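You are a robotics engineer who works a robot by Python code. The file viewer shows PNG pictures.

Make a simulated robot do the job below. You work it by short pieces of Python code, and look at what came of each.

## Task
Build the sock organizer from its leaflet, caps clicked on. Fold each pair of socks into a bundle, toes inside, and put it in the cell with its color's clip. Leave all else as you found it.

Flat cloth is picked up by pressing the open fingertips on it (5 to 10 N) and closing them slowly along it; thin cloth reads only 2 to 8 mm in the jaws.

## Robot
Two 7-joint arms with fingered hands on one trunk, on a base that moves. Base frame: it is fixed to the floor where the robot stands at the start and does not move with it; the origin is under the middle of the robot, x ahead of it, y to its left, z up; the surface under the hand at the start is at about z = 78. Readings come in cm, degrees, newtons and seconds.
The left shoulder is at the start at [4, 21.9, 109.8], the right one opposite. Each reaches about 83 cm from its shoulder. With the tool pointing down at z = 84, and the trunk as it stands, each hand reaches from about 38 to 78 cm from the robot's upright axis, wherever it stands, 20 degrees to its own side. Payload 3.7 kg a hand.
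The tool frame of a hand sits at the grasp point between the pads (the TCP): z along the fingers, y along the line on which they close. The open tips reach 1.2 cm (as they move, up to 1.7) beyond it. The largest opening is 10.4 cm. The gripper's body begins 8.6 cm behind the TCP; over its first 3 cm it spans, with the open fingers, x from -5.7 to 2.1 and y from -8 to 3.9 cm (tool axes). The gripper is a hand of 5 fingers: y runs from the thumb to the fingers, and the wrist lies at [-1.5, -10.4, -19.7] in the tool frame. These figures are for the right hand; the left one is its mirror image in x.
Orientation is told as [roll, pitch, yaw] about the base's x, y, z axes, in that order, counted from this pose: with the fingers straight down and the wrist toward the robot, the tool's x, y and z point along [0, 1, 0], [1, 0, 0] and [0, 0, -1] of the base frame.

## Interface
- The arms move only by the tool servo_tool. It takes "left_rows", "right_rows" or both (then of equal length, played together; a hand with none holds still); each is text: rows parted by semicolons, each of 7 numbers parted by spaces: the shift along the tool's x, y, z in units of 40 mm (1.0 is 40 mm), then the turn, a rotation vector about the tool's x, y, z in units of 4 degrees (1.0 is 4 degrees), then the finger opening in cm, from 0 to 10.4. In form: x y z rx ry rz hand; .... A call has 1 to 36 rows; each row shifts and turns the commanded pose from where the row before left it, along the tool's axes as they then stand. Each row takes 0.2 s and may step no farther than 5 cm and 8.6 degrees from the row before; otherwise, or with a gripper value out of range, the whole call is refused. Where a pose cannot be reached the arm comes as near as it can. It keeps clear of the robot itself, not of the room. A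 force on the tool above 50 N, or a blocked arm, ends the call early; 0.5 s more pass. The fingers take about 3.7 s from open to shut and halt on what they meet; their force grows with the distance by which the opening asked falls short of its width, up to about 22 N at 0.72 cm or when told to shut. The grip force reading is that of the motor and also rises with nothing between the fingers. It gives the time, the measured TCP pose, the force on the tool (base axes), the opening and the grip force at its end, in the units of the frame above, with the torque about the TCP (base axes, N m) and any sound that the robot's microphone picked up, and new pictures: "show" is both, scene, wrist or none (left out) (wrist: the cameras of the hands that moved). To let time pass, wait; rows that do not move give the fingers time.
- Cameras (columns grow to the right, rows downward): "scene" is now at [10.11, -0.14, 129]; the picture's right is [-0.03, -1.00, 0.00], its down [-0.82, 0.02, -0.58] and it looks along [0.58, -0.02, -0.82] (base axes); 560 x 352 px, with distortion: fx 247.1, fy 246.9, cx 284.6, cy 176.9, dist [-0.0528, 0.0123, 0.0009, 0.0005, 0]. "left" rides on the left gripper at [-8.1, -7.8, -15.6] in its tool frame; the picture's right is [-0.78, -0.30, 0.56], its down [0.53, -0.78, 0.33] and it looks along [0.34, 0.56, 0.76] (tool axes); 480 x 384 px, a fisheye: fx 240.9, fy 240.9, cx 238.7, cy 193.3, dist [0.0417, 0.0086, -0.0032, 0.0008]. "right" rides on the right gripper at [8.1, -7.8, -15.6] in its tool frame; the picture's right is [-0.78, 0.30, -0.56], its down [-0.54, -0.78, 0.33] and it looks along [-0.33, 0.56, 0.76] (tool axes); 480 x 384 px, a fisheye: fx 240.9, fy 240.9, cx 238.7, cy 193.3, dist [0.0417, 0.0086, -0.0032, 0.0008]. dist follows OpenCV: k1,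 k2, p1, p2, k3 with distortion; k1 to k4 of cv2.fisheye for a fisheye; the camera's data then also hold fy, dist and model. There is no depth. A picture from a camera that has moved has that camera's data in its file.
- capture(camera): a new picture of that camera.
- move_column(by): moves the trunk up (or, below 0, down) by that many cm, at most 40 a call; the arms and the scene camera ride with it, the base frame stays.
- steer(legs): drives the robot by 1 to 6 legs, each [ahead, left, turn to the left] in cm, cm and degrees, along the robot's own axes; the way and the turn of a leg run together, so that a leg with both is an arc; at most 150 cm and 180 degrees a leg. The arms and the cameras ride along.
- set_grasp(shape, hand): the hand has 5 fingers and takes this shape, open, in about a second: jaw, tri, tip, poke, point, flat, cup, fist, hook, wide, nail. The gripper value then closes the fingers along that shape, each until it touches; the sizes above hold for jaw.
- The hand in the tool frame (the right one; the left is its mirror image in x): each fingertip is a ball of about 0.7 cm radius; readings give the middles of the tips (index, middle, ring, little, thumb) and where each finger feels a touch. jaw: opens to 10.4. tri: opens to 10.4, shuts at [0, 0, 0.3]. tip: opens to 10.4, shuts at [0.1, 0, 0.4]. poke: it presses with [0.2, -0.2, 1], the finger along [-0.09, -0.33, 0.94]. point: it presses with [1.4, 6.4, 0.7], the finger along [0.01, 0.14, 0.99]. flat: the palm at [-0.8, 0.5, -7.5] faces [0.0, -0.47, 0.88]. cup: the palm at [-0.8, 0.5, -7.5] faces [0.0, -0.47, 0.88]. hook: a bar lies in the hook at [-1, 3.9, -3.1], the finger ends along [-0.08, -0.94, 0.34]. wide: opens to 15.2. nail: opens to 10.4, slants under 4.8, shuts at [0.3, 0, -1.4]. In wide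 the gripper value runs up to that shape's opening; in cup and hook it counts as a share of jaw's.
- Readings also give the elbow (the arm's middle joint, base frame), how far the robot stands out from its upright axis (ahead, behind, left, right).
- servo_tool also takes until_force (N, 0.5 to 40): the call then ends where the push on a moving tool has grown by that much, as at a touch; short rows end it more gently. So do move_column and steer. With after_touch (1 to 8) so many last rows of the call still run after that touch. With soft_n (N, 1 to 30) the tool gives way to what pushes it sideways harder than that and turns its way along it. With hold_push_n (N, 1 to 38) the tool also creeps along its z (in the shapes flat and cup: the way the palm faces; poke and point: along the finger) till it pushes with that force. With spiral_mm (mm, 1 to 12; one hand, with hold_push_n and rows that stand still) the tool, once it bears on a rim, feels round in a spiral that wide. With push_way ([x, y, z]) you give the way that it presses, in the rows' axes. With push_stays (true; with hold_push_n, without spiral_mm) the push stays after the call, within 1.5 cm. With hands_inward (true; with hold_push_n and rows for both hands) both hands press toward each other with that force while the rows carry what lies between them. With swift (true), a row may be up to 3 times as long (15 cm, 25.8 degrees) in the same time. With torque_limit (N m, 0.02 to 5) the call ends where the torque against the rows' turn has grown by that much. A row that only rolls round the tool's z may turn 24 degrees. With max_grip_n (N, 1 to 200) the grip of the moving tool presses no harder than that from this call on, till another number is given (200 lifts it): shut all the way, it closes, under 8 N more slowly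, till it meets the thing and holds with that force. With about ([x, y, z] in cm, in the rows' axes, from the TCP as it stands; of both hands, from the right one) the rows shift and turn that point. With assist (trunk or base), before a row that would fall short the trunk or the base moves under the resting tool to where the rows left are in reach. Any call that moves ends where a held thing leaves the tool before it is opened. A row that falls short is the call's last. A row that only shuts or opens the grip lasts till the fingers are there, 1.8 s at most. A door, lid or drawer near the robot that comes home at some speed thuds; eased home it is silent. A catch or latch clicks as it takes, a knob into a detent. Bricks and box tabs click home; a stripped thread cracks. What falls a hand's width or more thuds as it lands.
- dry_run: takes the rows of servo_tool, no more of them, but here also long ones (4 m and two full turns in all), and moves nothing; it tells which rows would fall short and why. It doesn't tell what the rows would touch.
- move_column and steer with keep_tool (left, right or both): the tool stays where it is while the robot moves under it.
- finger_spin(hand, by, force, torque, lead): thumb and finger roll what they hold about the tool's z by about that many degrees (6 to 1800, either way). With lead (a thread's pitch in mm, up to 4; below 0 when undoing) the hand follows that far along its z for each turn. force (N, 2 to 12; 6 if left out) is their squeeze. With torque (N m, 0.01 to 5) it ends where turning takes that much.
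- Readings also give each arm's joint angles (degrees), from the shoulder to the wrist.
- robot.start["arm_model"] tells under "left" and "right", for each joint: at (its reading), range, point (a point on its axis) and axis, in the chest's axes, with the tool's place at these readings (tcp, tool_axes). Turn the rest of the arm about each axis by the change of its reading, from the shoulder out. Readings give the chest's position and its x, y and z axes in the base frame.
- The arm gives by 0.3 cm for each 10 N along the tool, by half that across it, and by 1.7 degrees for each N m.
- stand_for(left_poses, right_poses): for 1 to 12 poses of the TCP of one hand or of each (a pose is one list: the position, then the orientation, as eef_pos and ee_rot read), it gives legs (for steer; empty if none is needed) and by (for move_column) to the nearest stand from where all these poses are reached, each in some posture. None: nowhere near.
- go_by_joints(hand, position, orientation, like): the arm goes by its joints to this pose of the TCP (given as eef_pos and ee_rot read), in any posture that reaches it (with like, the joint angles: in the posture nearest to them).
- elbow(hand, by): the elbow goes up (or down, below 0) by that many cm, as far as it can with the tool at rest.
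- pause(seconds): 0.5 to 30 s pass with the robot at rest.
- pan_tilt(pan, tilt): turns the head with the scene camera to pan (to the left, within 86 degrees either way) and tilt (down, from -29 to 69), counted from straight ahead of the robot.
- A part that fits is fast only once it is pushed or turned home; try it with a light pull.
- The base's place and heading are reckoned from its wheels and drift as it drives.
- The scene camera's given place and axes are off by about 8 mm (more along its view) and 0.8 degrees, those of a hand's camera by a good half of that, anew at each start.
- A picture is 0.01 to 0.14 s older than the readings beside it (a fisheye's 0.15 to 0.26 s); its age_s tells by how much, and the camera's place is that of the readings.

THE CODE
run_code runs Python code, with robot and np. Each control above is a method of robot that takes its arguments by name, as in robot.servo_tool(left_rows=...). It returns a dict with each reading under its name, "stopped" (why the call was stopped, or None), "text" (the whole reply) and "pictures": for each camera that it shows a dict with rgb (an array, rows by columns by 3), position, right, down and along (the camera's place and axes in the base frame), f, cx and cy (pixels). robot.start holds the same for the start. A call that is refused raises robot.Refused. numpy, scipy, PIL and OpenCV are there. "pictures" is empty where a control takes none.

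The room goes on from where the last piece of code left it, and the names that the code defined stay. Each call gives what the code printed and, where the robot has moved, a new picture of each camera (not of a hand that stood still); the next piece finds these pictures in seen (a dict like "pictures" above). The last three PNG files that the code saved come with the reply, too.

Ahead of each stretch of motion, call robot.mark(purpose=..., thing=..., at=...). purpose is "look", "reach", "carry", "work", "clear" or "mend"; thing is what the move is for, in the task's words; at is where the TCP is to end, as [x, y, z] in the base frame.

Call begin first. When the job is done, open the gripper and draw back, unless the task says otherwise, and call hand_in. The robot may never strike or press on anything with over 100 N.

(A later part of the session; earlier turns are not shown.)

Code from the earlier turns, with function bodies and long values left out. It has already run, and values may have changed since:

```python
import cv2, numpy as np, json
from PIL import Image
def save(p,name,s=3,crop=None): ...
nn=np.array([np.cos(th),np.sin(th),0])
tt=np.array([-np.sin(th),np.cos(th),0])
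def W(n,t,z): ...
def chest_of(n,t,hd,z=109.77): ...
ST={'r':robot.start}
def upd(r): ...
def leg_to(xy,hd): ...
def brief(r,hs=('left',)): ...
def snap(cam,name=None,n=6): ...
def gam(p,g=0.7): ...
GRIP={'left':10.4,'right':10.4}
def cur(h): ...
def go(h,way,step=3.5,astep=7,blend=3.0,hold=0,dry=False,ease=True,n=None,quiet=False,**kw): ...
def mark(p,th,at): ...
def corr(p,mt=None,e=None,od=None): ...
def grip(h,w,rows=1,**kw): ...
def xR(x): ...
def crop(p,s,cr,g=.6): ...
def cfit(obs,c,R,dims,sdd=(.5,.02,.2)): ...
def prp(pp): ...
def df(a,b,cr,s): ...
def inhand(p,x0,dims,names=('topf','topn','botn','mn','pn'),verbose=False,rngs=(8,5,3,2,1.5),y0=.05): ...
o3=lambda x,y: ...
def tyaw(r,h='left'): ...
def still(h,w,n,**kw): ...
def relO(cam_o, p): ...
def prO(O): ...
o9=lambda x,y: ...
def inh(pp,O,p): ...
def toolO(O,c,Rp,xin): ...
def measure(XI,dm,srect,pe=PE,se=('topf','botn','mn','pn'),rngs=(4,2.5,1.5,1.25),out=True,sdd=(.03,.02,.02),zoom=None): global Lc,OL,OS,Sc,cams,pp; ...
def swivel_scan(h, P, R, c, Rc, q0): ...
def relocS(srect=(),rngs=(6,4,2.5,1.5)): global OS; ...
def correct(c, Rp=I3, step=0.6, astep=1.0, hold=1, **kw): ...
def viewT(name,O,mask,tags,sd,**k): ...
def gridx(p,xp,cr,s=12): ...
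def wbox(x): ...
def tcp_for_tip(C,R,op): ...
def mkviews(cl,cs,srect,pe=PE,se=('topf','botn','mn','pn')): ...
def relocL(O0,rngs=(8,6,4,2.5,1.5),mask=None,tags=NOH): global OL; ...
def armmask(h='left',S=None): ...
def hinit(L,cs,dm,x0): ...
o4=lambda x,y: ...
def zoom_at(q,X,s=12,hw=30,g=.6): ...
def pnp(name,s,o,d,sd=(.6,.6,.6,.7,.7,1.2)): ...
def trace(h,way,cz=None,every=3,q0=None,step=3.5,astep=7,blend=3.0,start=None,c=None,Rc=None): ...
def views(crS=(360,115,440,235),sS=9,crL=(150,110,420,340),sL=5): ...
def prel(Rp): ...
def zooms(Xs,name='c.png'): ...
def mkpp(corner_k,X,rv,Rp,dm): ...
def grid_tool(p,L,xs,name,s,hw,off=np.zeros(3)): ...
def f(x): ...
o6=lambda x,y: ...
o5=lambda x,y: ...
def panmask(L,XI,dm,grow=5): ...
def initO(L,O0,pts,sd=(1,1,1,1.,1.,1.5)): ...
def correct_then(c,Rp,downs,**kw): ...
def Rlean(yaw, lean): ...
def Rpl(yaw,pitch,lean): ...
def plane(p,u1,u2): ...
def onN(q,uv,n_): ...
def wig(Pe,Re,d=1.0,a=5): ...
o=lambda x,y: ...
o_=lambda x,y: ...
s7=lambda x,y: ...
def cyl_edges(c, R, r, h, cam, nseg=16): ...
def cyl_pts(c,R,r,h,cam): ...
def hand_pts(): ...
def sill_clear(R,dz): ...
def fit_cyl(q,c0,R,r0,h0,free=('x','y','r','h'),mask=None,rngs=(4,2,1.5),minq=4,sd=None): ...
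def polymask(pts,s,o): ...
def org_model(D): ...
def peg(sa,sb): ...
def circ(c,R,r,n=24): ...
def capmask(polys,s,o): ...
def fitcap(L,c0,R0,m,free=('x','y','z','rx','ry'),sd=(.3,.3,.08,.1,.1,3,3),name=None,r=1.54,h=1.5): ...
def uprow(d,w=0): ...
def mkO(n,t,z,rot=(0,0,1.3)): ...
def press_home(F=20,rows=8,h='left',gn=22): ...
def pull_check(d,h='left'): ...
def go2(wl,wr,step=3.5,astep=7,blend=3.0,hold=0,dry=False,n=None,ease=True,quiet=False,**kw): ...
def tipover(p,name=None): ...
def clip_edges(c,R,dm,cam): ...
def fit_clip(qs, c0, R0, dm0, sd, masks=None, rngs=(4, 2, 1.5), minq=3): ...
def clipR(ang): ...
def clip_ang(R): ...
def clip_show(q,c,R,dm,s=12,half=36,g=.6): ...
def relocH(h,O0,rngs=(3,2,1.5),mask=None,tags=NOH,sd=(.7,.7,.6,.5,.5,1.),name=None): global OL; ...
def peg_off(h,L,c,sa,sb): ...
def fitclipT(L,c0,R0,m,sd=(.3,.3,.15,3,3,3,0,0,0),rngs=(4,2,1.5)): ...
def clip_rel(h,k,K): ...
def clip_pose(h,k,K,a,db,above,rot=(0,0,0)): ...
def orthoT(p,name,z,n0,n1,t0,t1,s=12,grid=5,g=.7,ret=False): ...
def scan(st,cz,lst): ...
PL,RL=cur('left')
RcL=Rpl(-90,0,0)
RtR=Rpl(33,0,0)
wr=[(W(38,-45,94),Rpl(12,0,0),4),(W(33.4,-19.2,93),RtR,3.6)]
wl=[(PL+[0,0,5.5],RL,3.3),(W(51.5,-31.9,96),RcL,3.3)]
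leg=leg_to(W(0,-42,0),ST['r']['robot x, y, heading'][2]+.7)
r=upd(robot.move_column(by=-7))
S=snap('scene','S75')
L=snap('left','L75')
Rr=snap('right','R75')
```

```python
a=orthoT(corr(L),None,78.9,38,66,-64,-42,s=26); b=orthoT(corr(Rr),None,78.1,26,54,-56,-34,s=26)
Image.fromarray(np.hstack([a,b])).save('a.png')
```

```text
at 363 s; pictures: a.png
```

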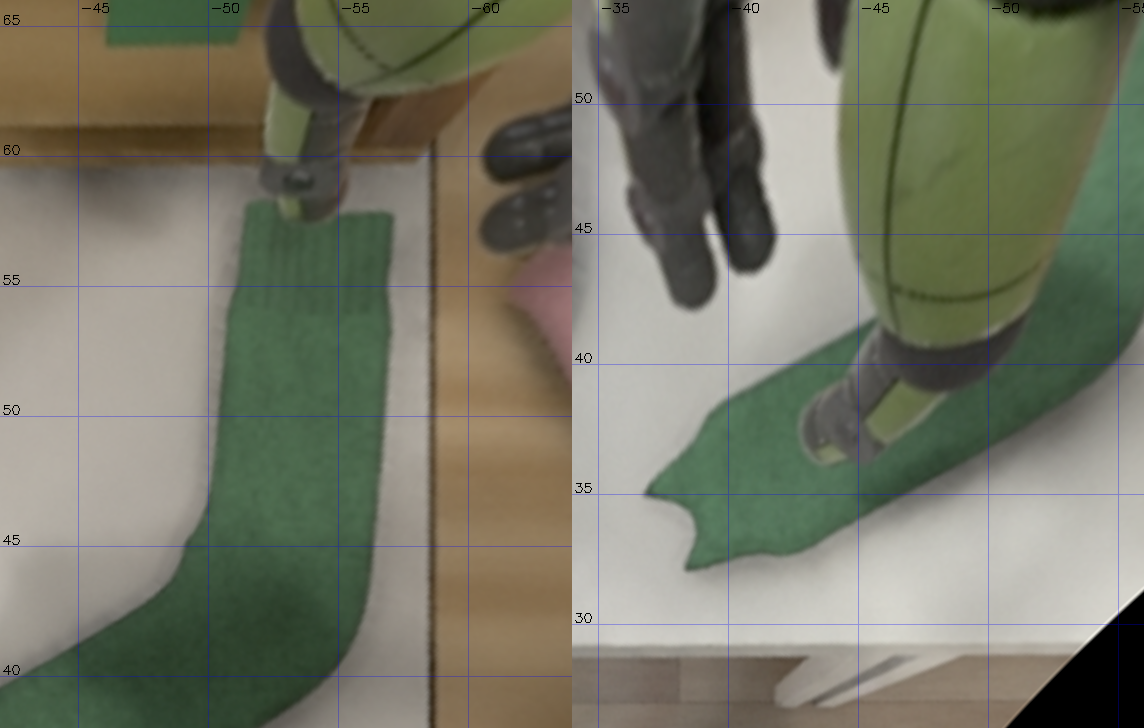

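```python
RcL=Rpl(-95,0,0); RtR=Rpl(30,0,0)
wl=[(W(53.3,-53.8,85),RcL,3.6),(W(53.4,-53.9,80.9),RcL,3.6)]
wr=[(W(35.45,-41,83),RtR,3.6),(W(35.45,-41,80.1),RtR,3.6)]
mark('reach','green sock',wl[-1][0])
r=go2(wl,wr,step=1.5,blend=1,until_force=3)
if not r['stopped']:
    row=';'.join(['0 0 0 0 0 0 3.6']*6)
    r=upd(robot.servo_tool(left_rows=row,right_rows=row,hold_push_n=7)); brief(r,('left','right')); print(r['left_fingertips'],r['right_fingertips'])
L=snap('left','L76'); Rr=snap('right','R76')
Image.fromarray(np.hstack([crop(L,4,(170,150,350,330),.55),crop(Rr,4,(130,150,310,330),.6)])).save('a.png')
```

```text
t 367.3 stopped None base [8.84, -40.96, 12.0] chest z 110.19
left pos [63.62, -41.24, 80.81] nt [ 53.37 -53.85  80.81] rot [0.0, 0.1, -82.8] F [-1.3, -0.2, 0.4] M [0.03, -0.14, 0.0] w 3.49 gf 0.0 q [73.5, -2.2, -75.6, 47.0, 96.9, -65.6, -54.2] elb [38.59, -15.28, 101.79]
right pos [43.31, -32.59, 79.97] nt [ 35.37 -41.07  79.97] rot [0.0, 0.1, 42.5] F [-0.1, 0.4, 0.5] M [-0.09, 0.01, -0.01] w 3.6 gf 0.0 q [85.8, 24.2, -109.5, 128.7, -145.0, 71.1, -92.0] elb [48.6, -66.28, 107.4]
  | left_touch: [-, -, -, [5.58, 1.93, -7.53], -]
  | left joints allow a turn about the tool's z of: [10.0, -140.0]
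  | right joints allow a turn about the tool's z of: [100.0, -50.0]
t 369.1 stopped None base [8.85, -40.96, 12.0] chest z 110.21
left pos [63.62, -41.24, 79.71] nt [ 53.37 -53.85  79.71] rot [0.1, 0.0, -82.8] F [-2.8, 0.9, 2.4] M [-0.1, -0.28, 0.05] w 3.53 gf 0.0 q [72.4, -2.6, -75.5, 45.9, 96.5, -64.8, -55.5] elb [38.51, -15.6, 101.2]
right pos [43.37, -32.48, 79.01] nt [ 35.46 -40.97  79.01] rot [0.0, 0.0, 42.5] F [-0.6, -0.6, 6.8] M [-0.1, 0.05, 0.01] w 3.67 gf 0.2 q [84.5, 23.9, -110.3, 127.6, -146.6, 70.4, -91.9] elb [48.49, -66.2, 106.69]
  | left_mean force: [-1.99, 0.06, 1.3]
  | left_touch: [-, -, -, [5.5, 2.22, -7.92], -]
  | right_mean force: [-0.14, -0.07, 3.72]
  | left joints allow a turn about the tool's z of: [10.0, -140.0]
  | right joints allow a turn about the tool's z of: [90.0, -50.0]
[[-0.81, 2.44, 0.41], [0.95, 2.51, 0.4], [2.49, -0.74, -5.55], [3.67, -0.81, -6.23], [-0.03, -2.55, 0.19]] [[0.92, 2.51, 0.32], [-0.97, 2.53, 0.45], [-2.41, -0.74, -5.51], [-3.55, -0.79, -6.14], [0.05, -2.62, 0.32]]
at 370 s; pictures: scene, right, left, a.png
```

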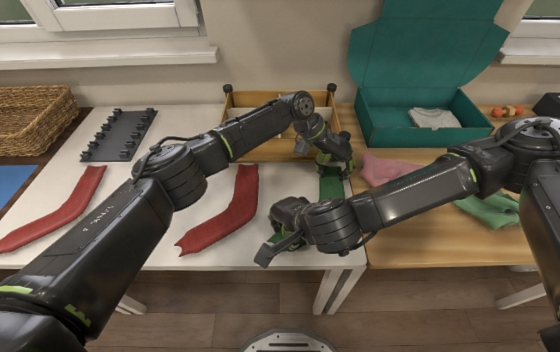

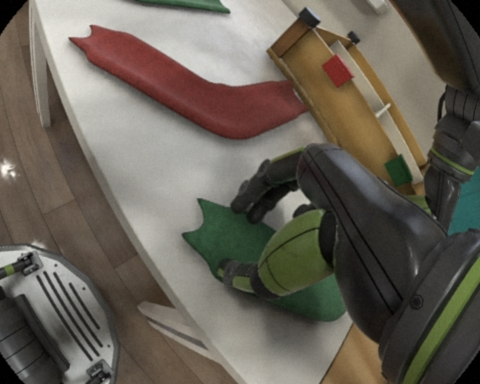

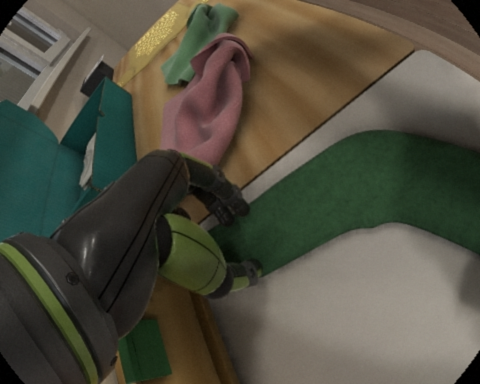

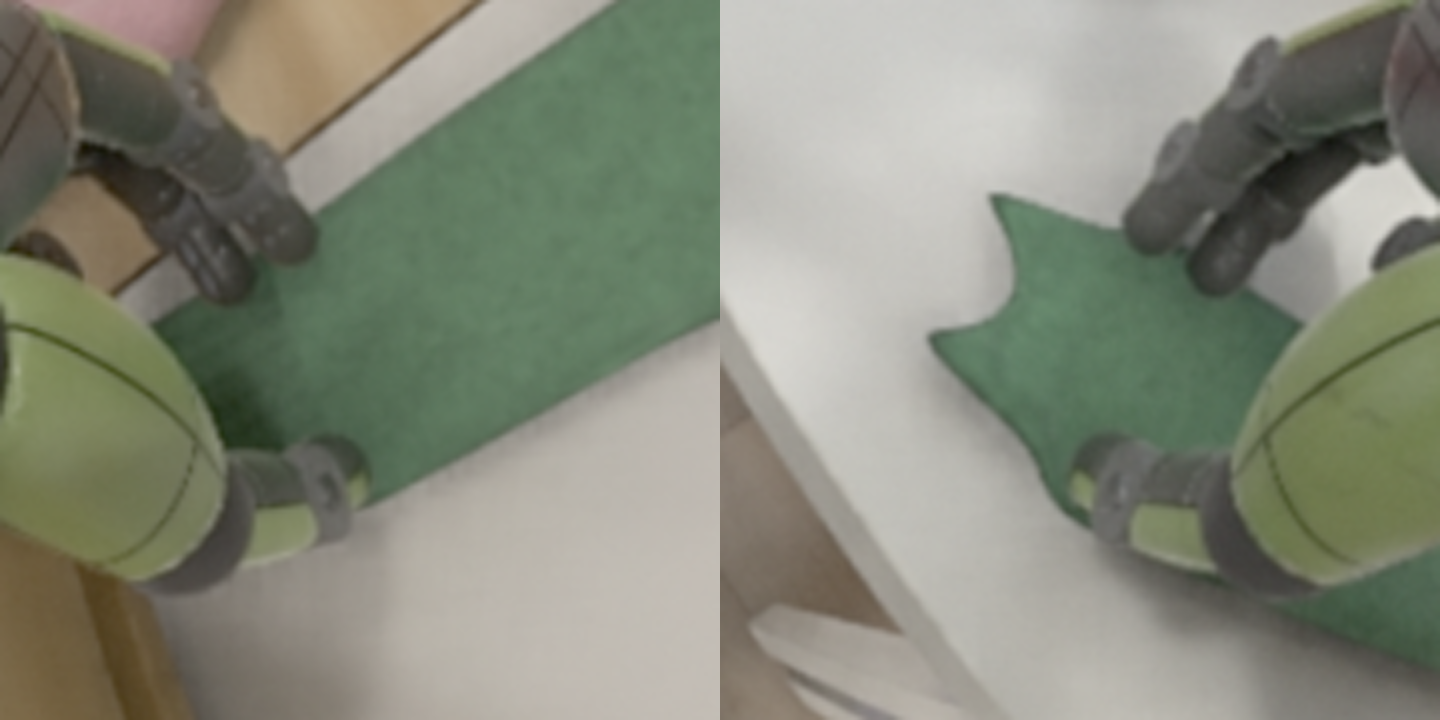

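```python
PL,RL=cur('left')
mark('mend','green sock',PL-.6*nn)
r=go('left',[(PL-.6*nn+[0,0,.2],RL,3.6)],n=2,ease=False,hold=1)
mark('work','green sock',PL-.6*nn-[0,0,.3])
row=';'.join(['0 0 0 0 0 0 3.6']*7)
r=upd(robot.servo_tool(left_rows=row,right_rows=row,hold_push_n=7)); brief(r,('left','right'))
```

```text
t 370.8 stopped None base [8.85, -40.96, 12.0] chest z 110.2
left pos [63.06, -41.33, 79.81] nt [ 52.81 -53.81  79.81] rot [0.0, 0.1, -82.8] F [-0.1, -0.5, 0.4] M [0.09, -0.01, 0.02] w 3.56 gf 0.0 q [72.2, -1.5, -75.8, 48.8, 95.9, -64.5, -53.5] elb [38.4, -15.01, 101.02]
  | left joints allow a turn about the tool's z of: [20.0, -140.0]
t 372.8 stopped None base [8.85, -40.95, 12.0] chest z 110.2
left pos [63.08, -41.43, 79.66] nt [ 52.81 -53.92  79.66] rot [0.2, -0.1, -82.8] F [-0.5, 0.0, 7.2] M [0.08, -0.02, 0.01] w 3.64 gf 0.1 q [72.0, -1.7, -75.6, 48.3, 95.9, -64.3, -54.0] elb [38.3, -15.09, 100.89]
right pos [43.37, -32.44, 79.03] nt [ 35.46 -40.93  79.03] rot [0.0, 0.0, 42.5] F [0.6, 0.6, 7.5] M [-0.17, 0.16, 0.01] w 3.56 gf 0.1 q [84.5, 23.9, -110.3, 127.6, -146.6, 70.4, -91.9] elb [48.49, -66.2, 106.69]
  | left_mean force: [-0.49, 0.06, 6.09]
  | right_mean force: [0.27, 0.2, 6.96]
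  | left joints allow a turn about the tool's z of: [20.0, -140.0]
  | right joints allow a turn about the tool's z of: [100.0, -50.0]
at 373 s; pictures: scene, left
```

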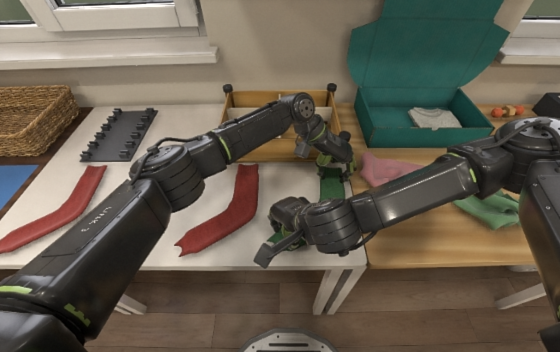

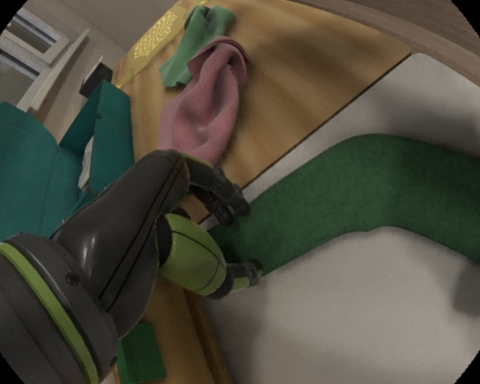

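```python
row=';'.join('0 0 0 0 0 0 %.1f'%w for w in (3.2,2.8,2.4,2.0,1.6,1.2,.6,0,0,0))
r=upd(robot.servo_tool(left_rows=row,right_rows=row,hold_push_n=7,max_grip_n=22)); GRIP['left']=GRIP['right']=0; brief(r,('left','right')); print(r['left_fingertips'],r['right_fingertips'])
L=snap('left','L77'); Rr=snap('right','R77')
Image.fromarray(np.hstack([crop(L,4,(170,150,350,330),.55),crop(Rr,4,(130,150,310,330),.6)])).save('a.png')
```

```text
t 376.5 stopped None base [8.85, -40.95, 12.0] chest z 110.2
left pos [63.15, -41.5, 79.58] nt [ 52.86 -54.    79.58] rot [0.1, -0.3, -82.7] F [1.3, -0.1, 7.8] M [-0.02, 0.01, 0.05] w 0.54 gf 21.5 q [71.8, -1.7, -75.5, 48.3, 95.8, -64.2, -54.0] elb [38.3, -15.09, 100.89]
right pos [43.39, -32.42, 78.86] nt [ 35.49 -40.92  78.86] rot [0.1, -0.4, 42.5] F [2.1, 0.0, 8.2] M [0.01, 0.03, 0.0] w 0.68 gf 21.9 q [84.1, 24.0, -110.5, 127.6, -147.6, 70.4, -91.6] elb [48.49, -66.3, 106.49]
  | left_mean force: [0.29, -0.58, 6.63]
  | right_mean force: [0.71, 0.34, 6.54]
  | left joints allow a turn about the tool's z of: [20.0, -140.0]
  | right joints allow a turn about the tool's z of: [100.0, -50.0]
[[-0.85, 0.98, 0.42], [0.93, 0.7, 0.2], [2.44, -0.39, -6.56], [3.65, -0.51, -7.12], [-0.25, -0.31, 0.15]] [[0.75, 0.94, 0.28], [-1.0, 0.76, 0.13], [-2.63, -0.49, -6.64], [-3.69, -0.48, -7.02], [0.09, -0.07, 0.01]]
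at 377 s; pictures: scene, right, left, a.png
```

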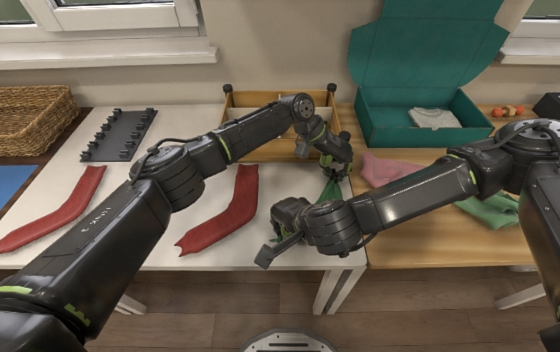

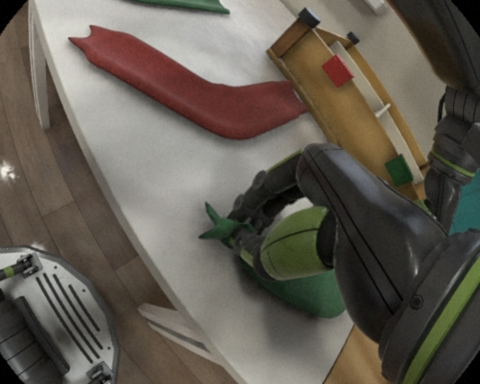

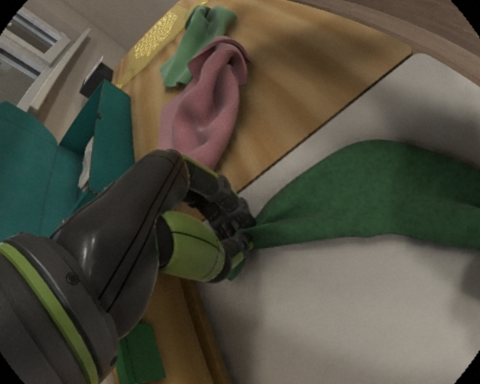

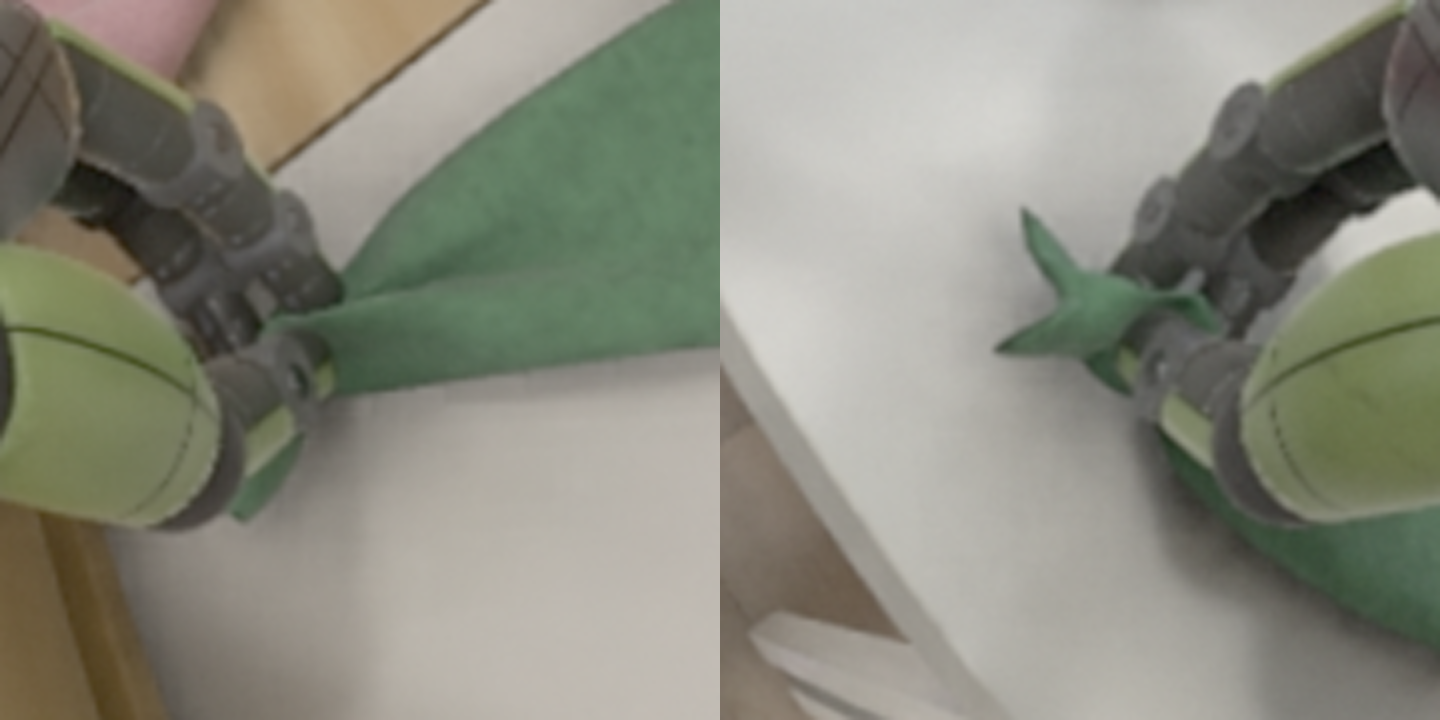

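```python
PL,RL=cur('left'); PR,RR=cur('right')
d1=np.array([0,0,9.])-.6*nn; d2=np.array([0,0,12.])-1.0*nn+10*tt; d3=np.array([0,0,12.])-1.0*nn+20*tt
wl=[(PL+d,RL,0) for d in (d1,d2,d3)]; wr=[(PR+d,RR,0) for d in (d1,d2,d3)]
rr=go2(wl,wr,dry=True,step=2.2)
if 'every row is in reach' in rr['text']:
    mark('carry','green sock',wl[-1][0])
    r=go2(wl,wr,step=2.2,blend=3,hold=1)
S=snap('scene','S78'); L=snap('left','L78'); Rr=snap('right','R78')
save(gam(L,.6),'a.png',2); save(gam(Rr,.6),'b.png',2); save(gam(S,.8),'c.png',2)
```

```text
16 every row is in reach
left fingertips at the last pose, as now bent (base frame): [[57.1, -23.2, 90.8], [58.9, -22.7, 91.0], [60.3, -21.4, 97.8], [61.5, -21.2, 98.3], [57.6, -21.9, 91.1]]
right fingertips at the last pose, as now bent (base frame): [[38.3, -11.8, 90.0], [39.5, -13.3, 90.1], [39.6, -15.3, 96.9], [40.4, -16.1, 97.3], [38.1, -13.1, 90.3]]
t 380.9 stopped None base [8.85, -40.96, 12.0] chest z 110.27
left pos [57.89, -22.13, 91.21] nt [ 51.85 -33.95  91.21] rot [-0.1, -0.1, -82.7] F [-0.2, 0.2, -0.1] M [-0.01, -0.02, 0.03] w 0.5 gf 22.2 q [77.6, 30.4, -67.4, 77.2, 104.4, -79.5, -51.1] elb [32.32, 1.31, 105.0]
right pos [38.23, -13.09, 90.35] nt [ 34.56 -20.93  90.35] rot [0.0, 0.0, 42.4] F [0.2, 0.2, 0.1] M [-0.05, 0.03, 0.01] w 0.65 gf 22.1 q [93.5, -11.4, -92.7, 99.8, -124.3, 81.3, -95.1] elb [45.5, -46.99, 112.11]
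  | left joints allow a turn about the tool's z of: [60.0, -190.0]
  | right joints allow a turn about the tool's z of: [30.0, -50.0]
at 381 s; pictures: scene, right, left, a.png, b.png, c.png
```

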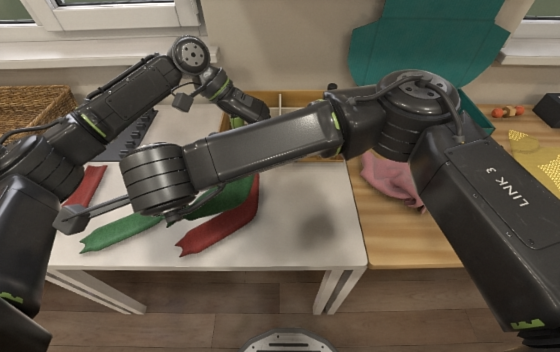

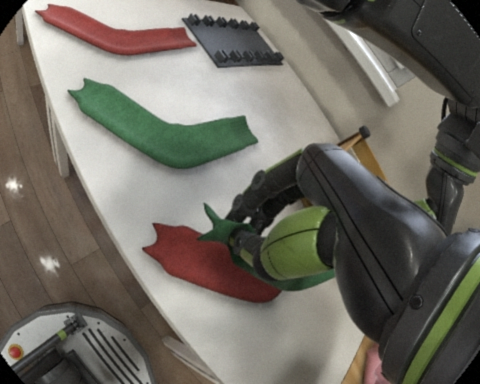

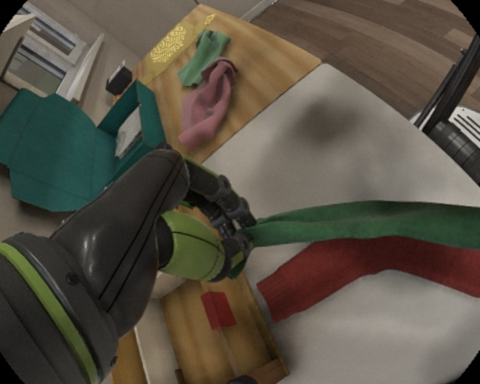

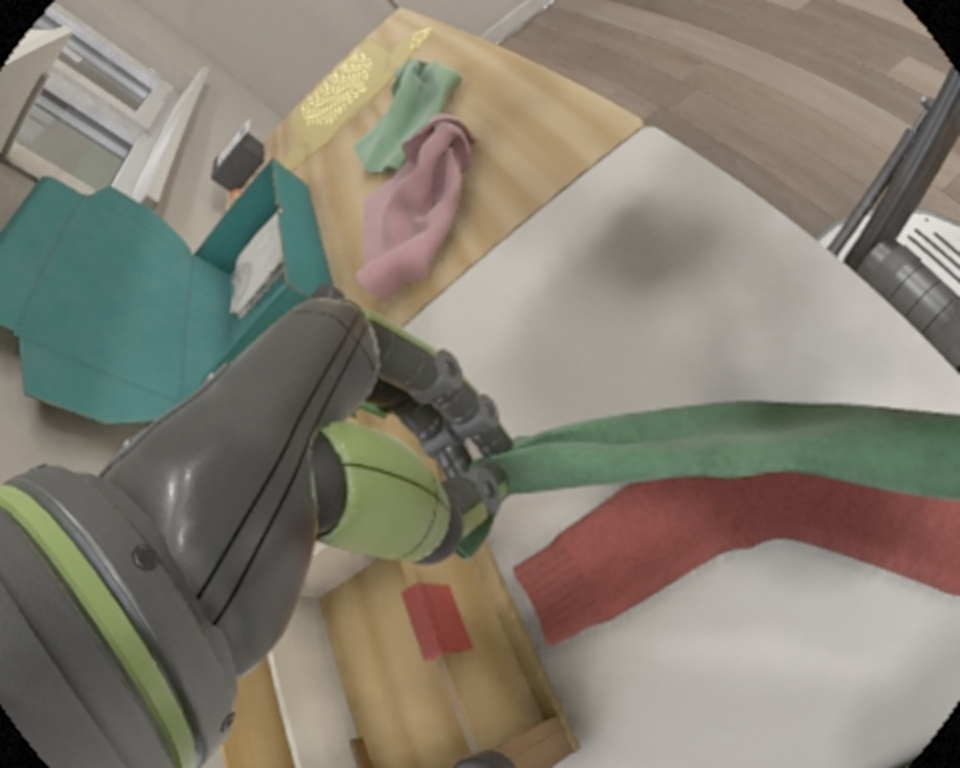

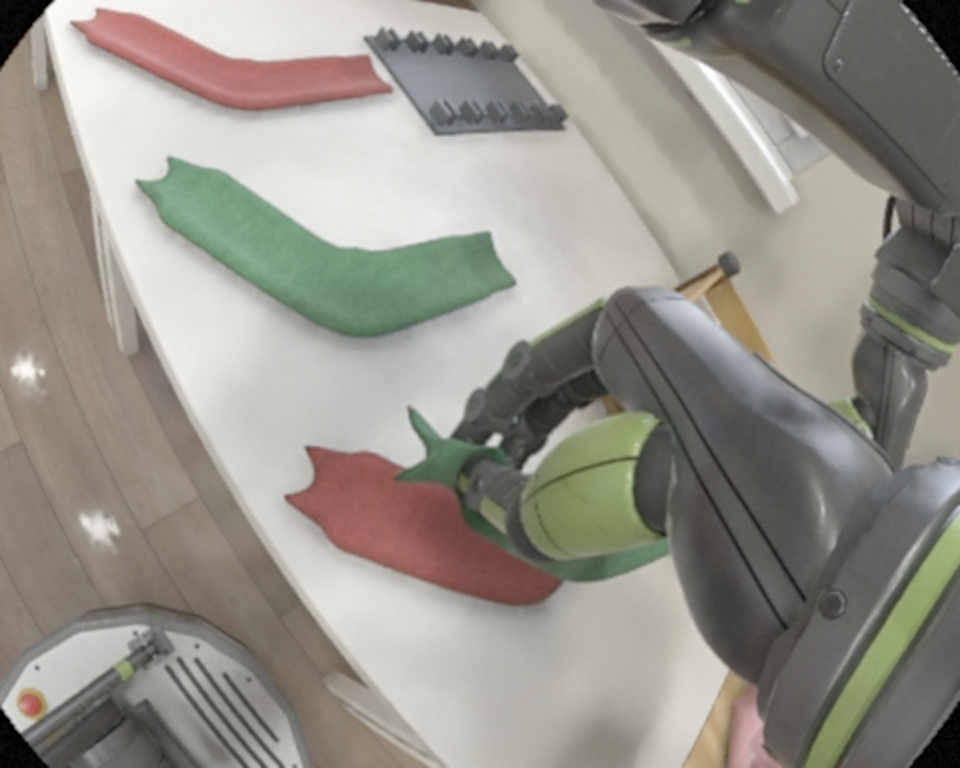

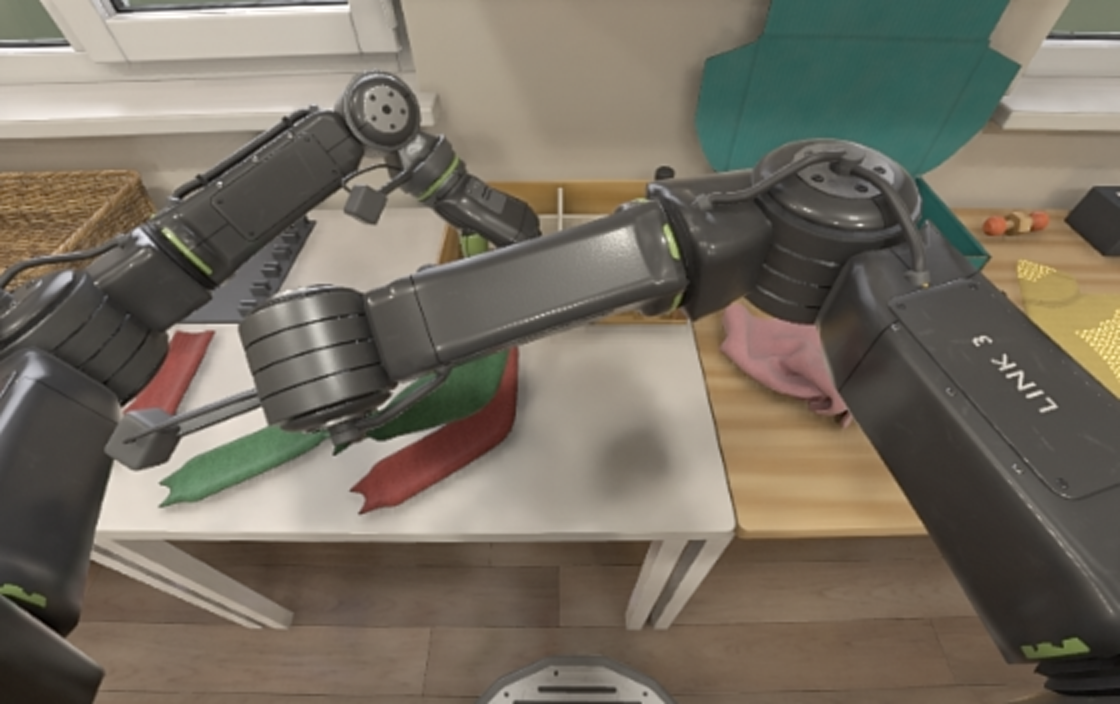

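```python
leg=leg_to(W(-1.5,-21.5,0),12.2); print(leg)
mark('carry','green sock',W(50,-14,91))
r=upd(robot.steer(legs=[leg])); brief(r,('left','right'))
S=snap('scene','S79'); L=snap('left','L79'); Rr=snap('right','R79')
a=orthoT(corr(L),None,78.7,34,62,-20,6,s=24); b=orthoT(corr(Rr),None,78.1,26,54,-14,12,s=24)
Image.fromarray(np.hstack([a,b])).save('a.png'); save(gam(S,.8),'c.png',2)
```

```text
[-1.4923479224910055, 20.400031024572446, 0.1999999999999993]
t 383.2 stopped None base [2.98, -21.33, 12.0] chest z 110.28
left pos [52.13, -2.63, 91.2] nt [ 50.37 -13.67  91.2 ] rot [-0.1, -0.2, -82.7] F [-0.1, -0.4, -0.3] M [0.04, 0.01, 0.02] w 0.5 gf 22.2 q [77.6, 30.4, -67.4, 77.2, 104.4, -79.5, -51.1] elb [26.61, 20.81, 105.01]
right pos [32.53, 6.37, 90.36] nt [33.14 -0.71 90.36] rot [-0.2, 0.1, 42.4] F [0.1, -0.1, 0.4] M [-0.02, 0.04, 0.02] w 0.65 gf 21.4 q [93.6, -11.4, -92.7, 99.6, -124.1, 81.3, -95.3] elb [39.8, -27.5, 112.11]
at 383 s; pictures: scene, right, left, a.png, c.png
```

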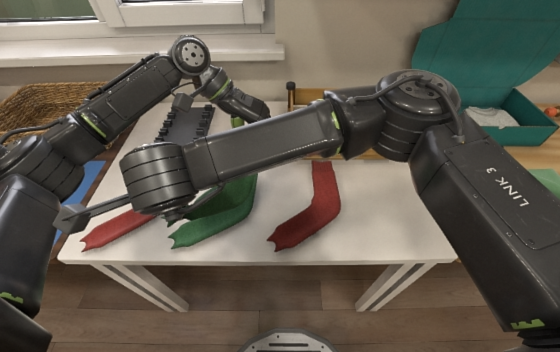

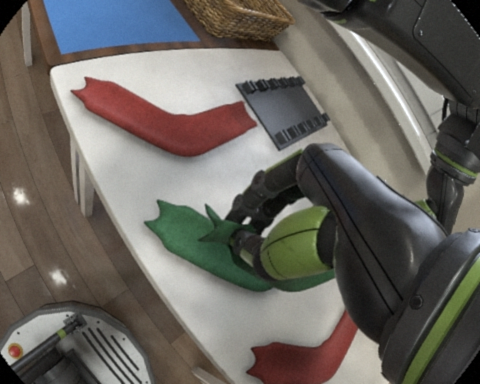

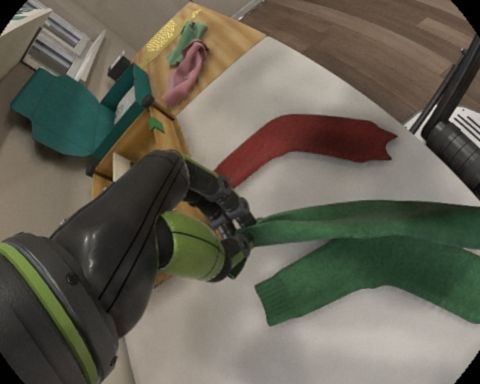

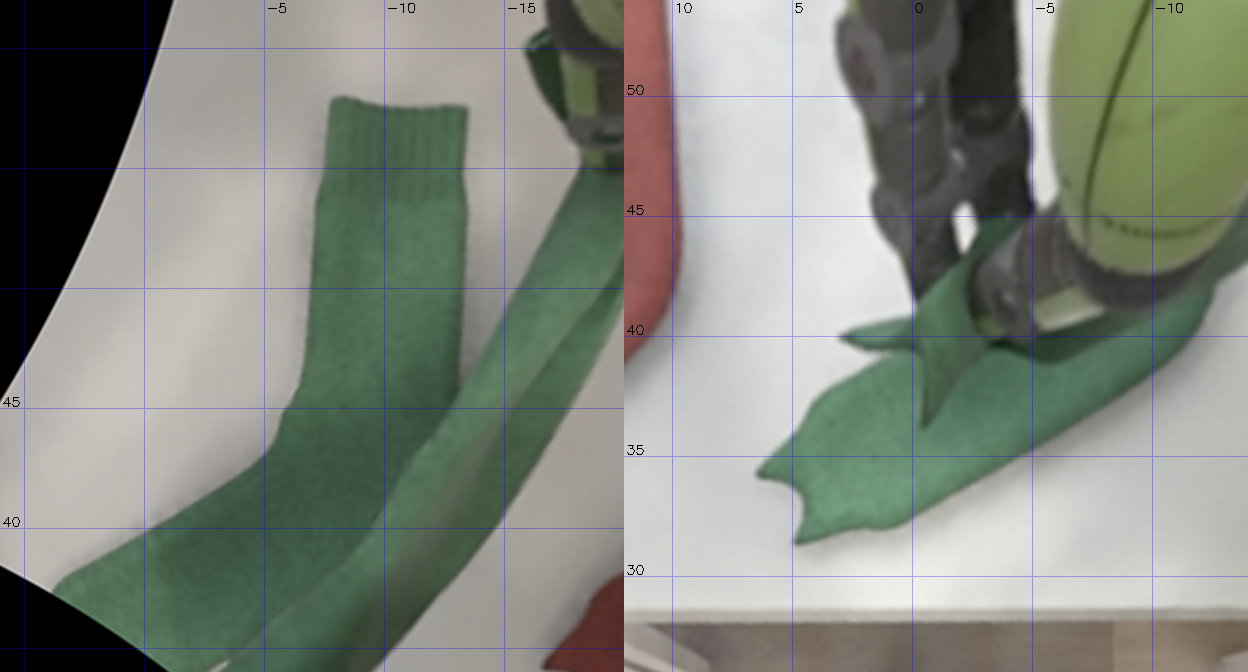

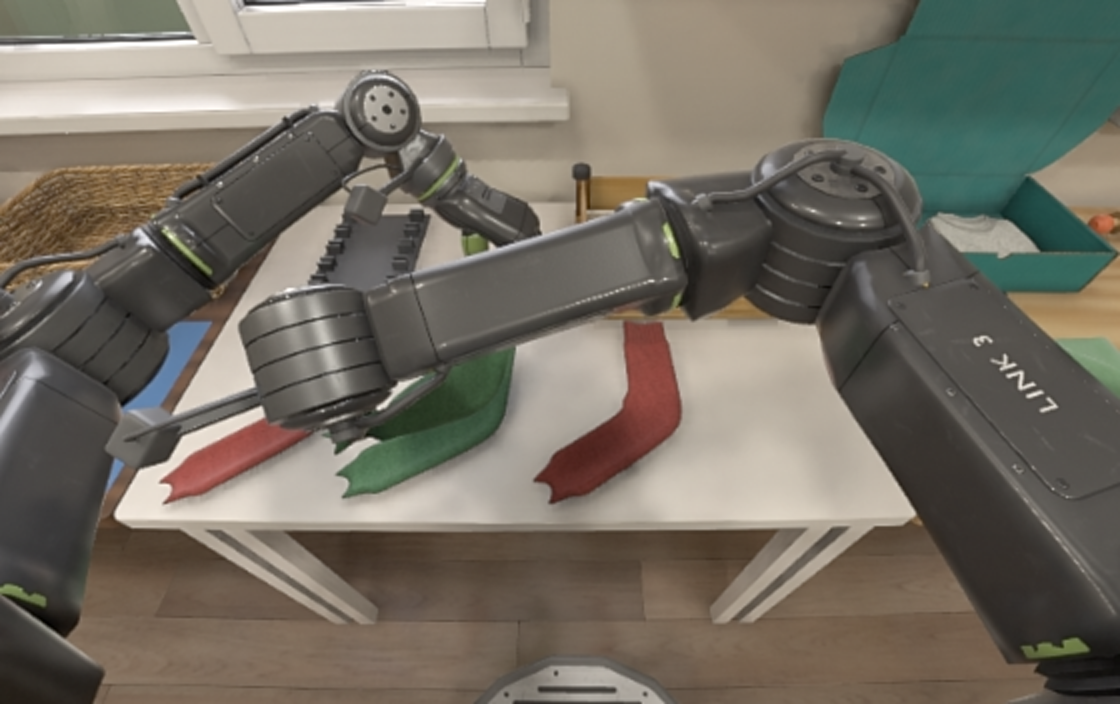

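```python
PL,RL=cur('left'); PR,RR=cur('right')
TL=W(52.65,-10.25,80.15); TR=W(34.7,2.3,79.4); out=-(.573*nn+.82*tt)
RL2=Rpl(-93,0,0); RR2=Rpl(31,0,0)
prof=[(7.6,8.0),(7.2,5.2),(5.0,2.6),(1.8,1.2),(0,.8)]
wl=[(TL+out*a+[0,0,b],RL2,0) for a,b in prof]; wr=[(TR+out*a+[0,0,b],RR2,0) for a,b in prof]
rr=go2(wl,wr,dry=True,step=1.2,blend=1)
if 'every row is in reach' in rr['text']:
    mark('carry','green sock',TL)
    r=go2(wl,wr,step=1.2,blend=1,hold=1)
S=snap('scene','S80'); L=snap('left','L80'); Rr=snap('right','R80')
a=orthoT(corr(L),None,78.9,34,62,-20,6,s=24); b=orthoT(corr(Rr),None,78.3,26,54,-14,12,s=24)
Image.fromarray(np.hstack([a,b])).save('a.png'); save(gam(S,.8),'c.png',5,(120,130,320,270))
```

```text
16 every row is in reach
left fingertips at the last pose, as now bent (base frame): [[52.8, 0.1, 80.5], [54.6, 0.7, 80.7], [56.0, 2.0, 87.5], [57.2, 2.3, 88.0], [53.4, 1.5, 80.8]]
right fingertips at the last pose, as now bent (base frame): [[33.4, 11.0, 79.9], [34.6, 9.5, 80.0], [34.8, 7.5, 86.8], [35.6, 6.7, 87.2], [33.3, 9.7, 80.2]]
t 386.7 stopped None base [2.98, -21.34, 12.0] chest z 110.3
left pos [53.63, 1.19, 80.92] nt [ 52.65 -10.26  80.92] rot [0.1, 0.1, -80.9] F [-0.4, -0.2, -0.5] M [0.02, -0.04, 0.04] w 0.5 gf 22.0 q [68.4, 30.5, -68.7, 68.1, 101.5, -73.6, -63.5] elb [25.39, 20.6, 100.61]
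right pos [33.41, 9.71, 80.23] nt [34.71  2.37 80.23] rot [0.1, 0.1, 43.1] F [0.2, 0.1, 0.4] M [-0.05, 0.04, 0.02] w 0.61 gf 21.7 q [72.2, -15.1, -94.5, 87.3, -142.9, 78.8, -104.1] elb [37.4, -26.11, 101.01]
  | left joints allow a turn about the tool's z of: [50.0, -140.0]
  | right joints allow a turn about the tool's z of: [20.0, -50.0]
at 387 s; pictures: scene, right, left, a.png, c.png
```

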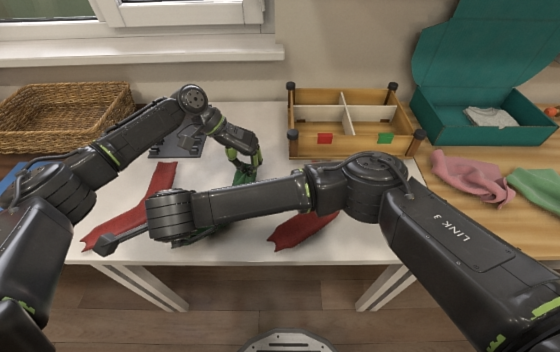

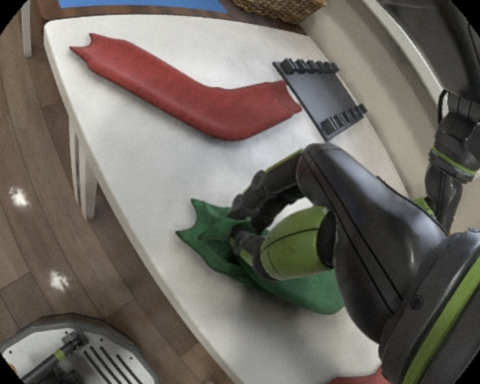

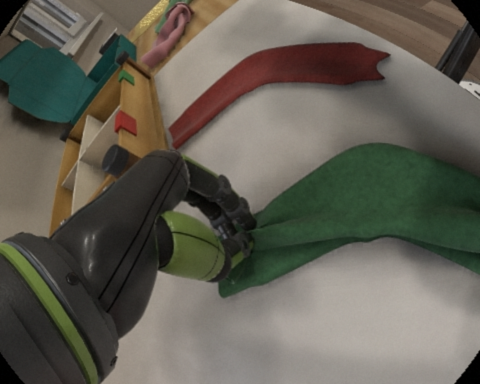

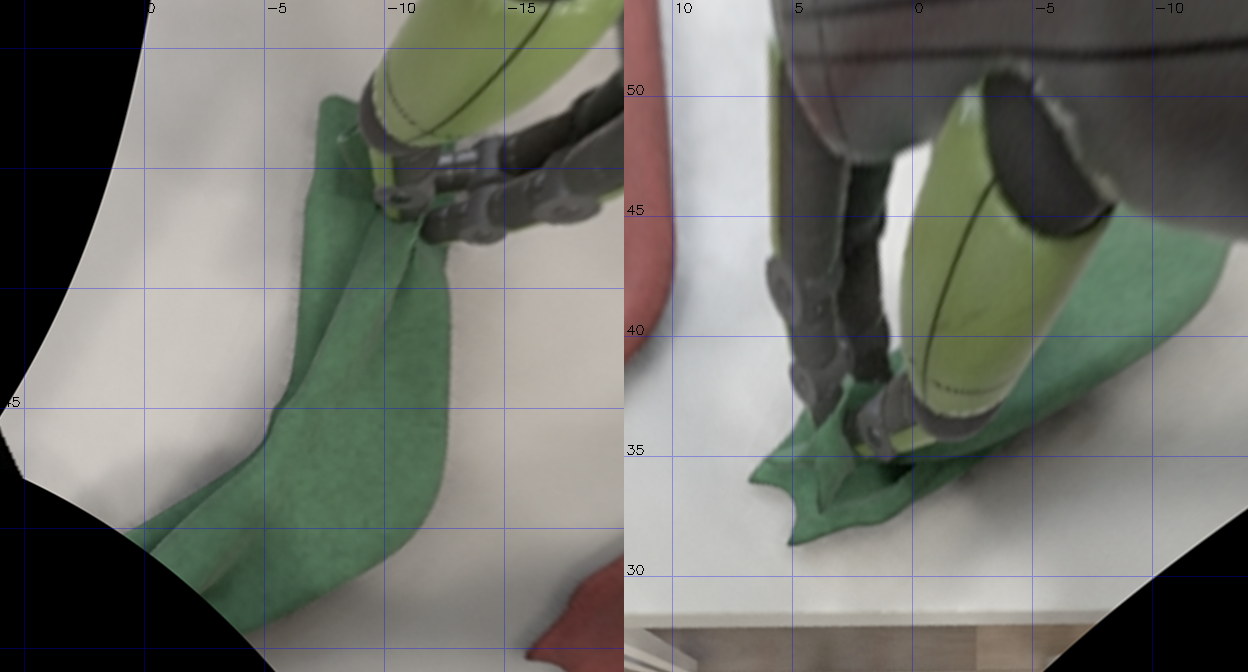

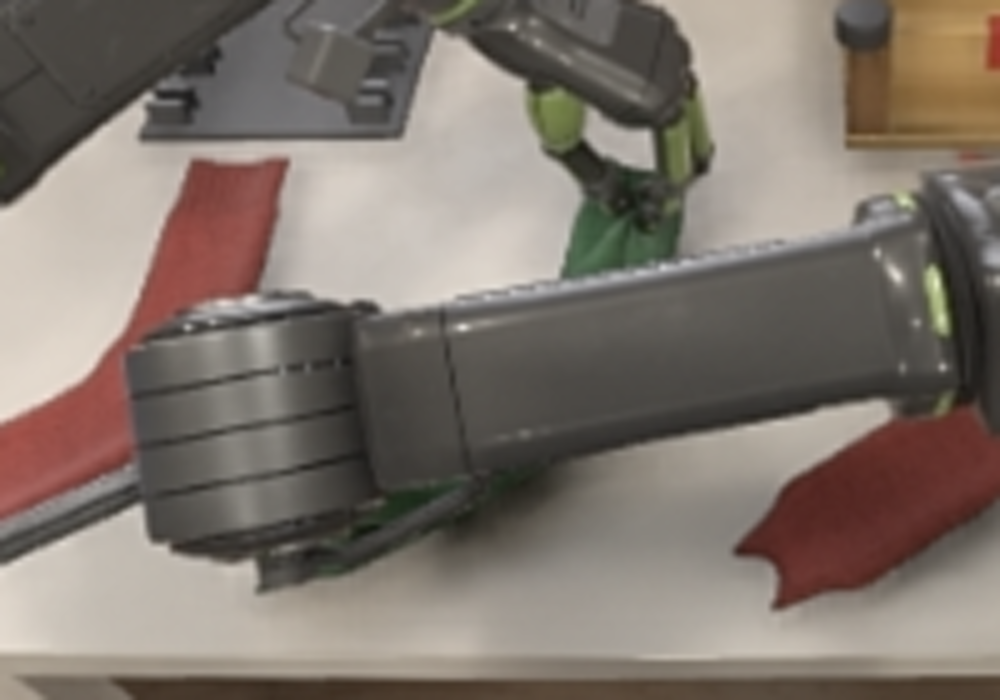

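```python
PL,RL=cur('left'); PR,RR=cur('right')
mark('work','green sock',TL)
r=go2([(PL+.35*tt-[0,0,.55],RL,0)],[(PR+.1*tt-[0,0,.55],RR,0)],n=2,ease=False,quiet=True)
row=';'.join('0 0 0 0 0 0 %.1f'%w for w in (0,0,0,0,0))
r=upd(robot.servo_tool(left_rows=row,right_rows=row,hold_push_n=2.5)); brief(r,('left','right'))
row=';'.join('0 0 0 0 0 0 %.1f'%w for w in (1.3,1.8,2.3,2.8,3.3,3.8))
r=upd(robot.servo_tool(left_rows=row,right_rows=row)); GRIP['left']=GRIP['right']=3.8; brief(r,('left','right'))
L=snap('left','L81'); Rr=snap('right','R81')
Image.fromarray(np.hstack([crop(L,4,(170,150,350,330),.55),crop(Rr,4,(130,150,310,330),.6)])).save('a.png')
```

```text
t 388.7 stopped None base [2.98, -21.34, 12.0] chest z 110.3
left pos [53.57, 1.49, 79.88] nt [52.66 -9.96 79.88] rot [0.2, 0.2, -80.9] F [-0.9, 0.0, 0.5] M [0.02, -0.08, 0.06] w 0.5 gf 21.4 q [67.4, 30.5, -68.7, 67.4, 101.2, -73.1, -64.7] elb [25.19, 20.6, 100.2]
right pos [33.42, 9.76, 79.3] nt [34.73  2.42 79.3 ] rot [0.1, 0.0, 43.1] F [0.3, 0.3, 0.8] M [-0.07, 0.04, 0.02] w 0.61 gf 21.6 q [71.4, -15.2, -95.5, 86.6, -143.8, 77.8, -103.7] elb [37.21, -26.11, 100.6]
  | left_mean force: [-0.37, -0.05, 0.01]
  | right_mean force: [0.21, 0.19, 0.7]
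  | left joints allow a turn about the tool's z of: [50.0, -130.0]
  | right joints allow a turn about the tool's z of: [20.0, -50.0]
t 391.5 stopped None base [2.98, -21.34, 12.0] chest z 110.3
left pos [53.57, 1.48, 79.85] nt [52.66 -9.97 79.85] rot [0.1, 0.2, -81.0] F [-0.5, -0.6, 0.0] M [0.08, -0.07, 0.04] w 3.74 gf 0.1 q [67.4, 30.5, -68.7, 67.4, 101.2, -73.0, -64.7] elb [25.22, 20.59, 100.1]
right pos [33.42, 9.75, 79.3] nt [34.73  2.41 79.3 ] rot [0.1, 0.0, 43.1] F [0.3, 0.2, 0.5] M [-0.06, 0.06, 0.03] w 3.74 gf 0.0 q [71.4, -15.2, -95.5, 86.6, -143.8, 77.8, -103.7] elb [37.21, -26.11, 100.6]
  | left_mean force: [-0.67, -0.27, 0.44]
  | right_mean force: [0.24, 0.15, 0.69]
  | left joints allow a turn about the tool's z of: [50.0, -130.0]
  | right joints allow a turn about the tool's z of: [20.0, -50.0]
at 392 s; pictures: scene, right, left, a.png
```

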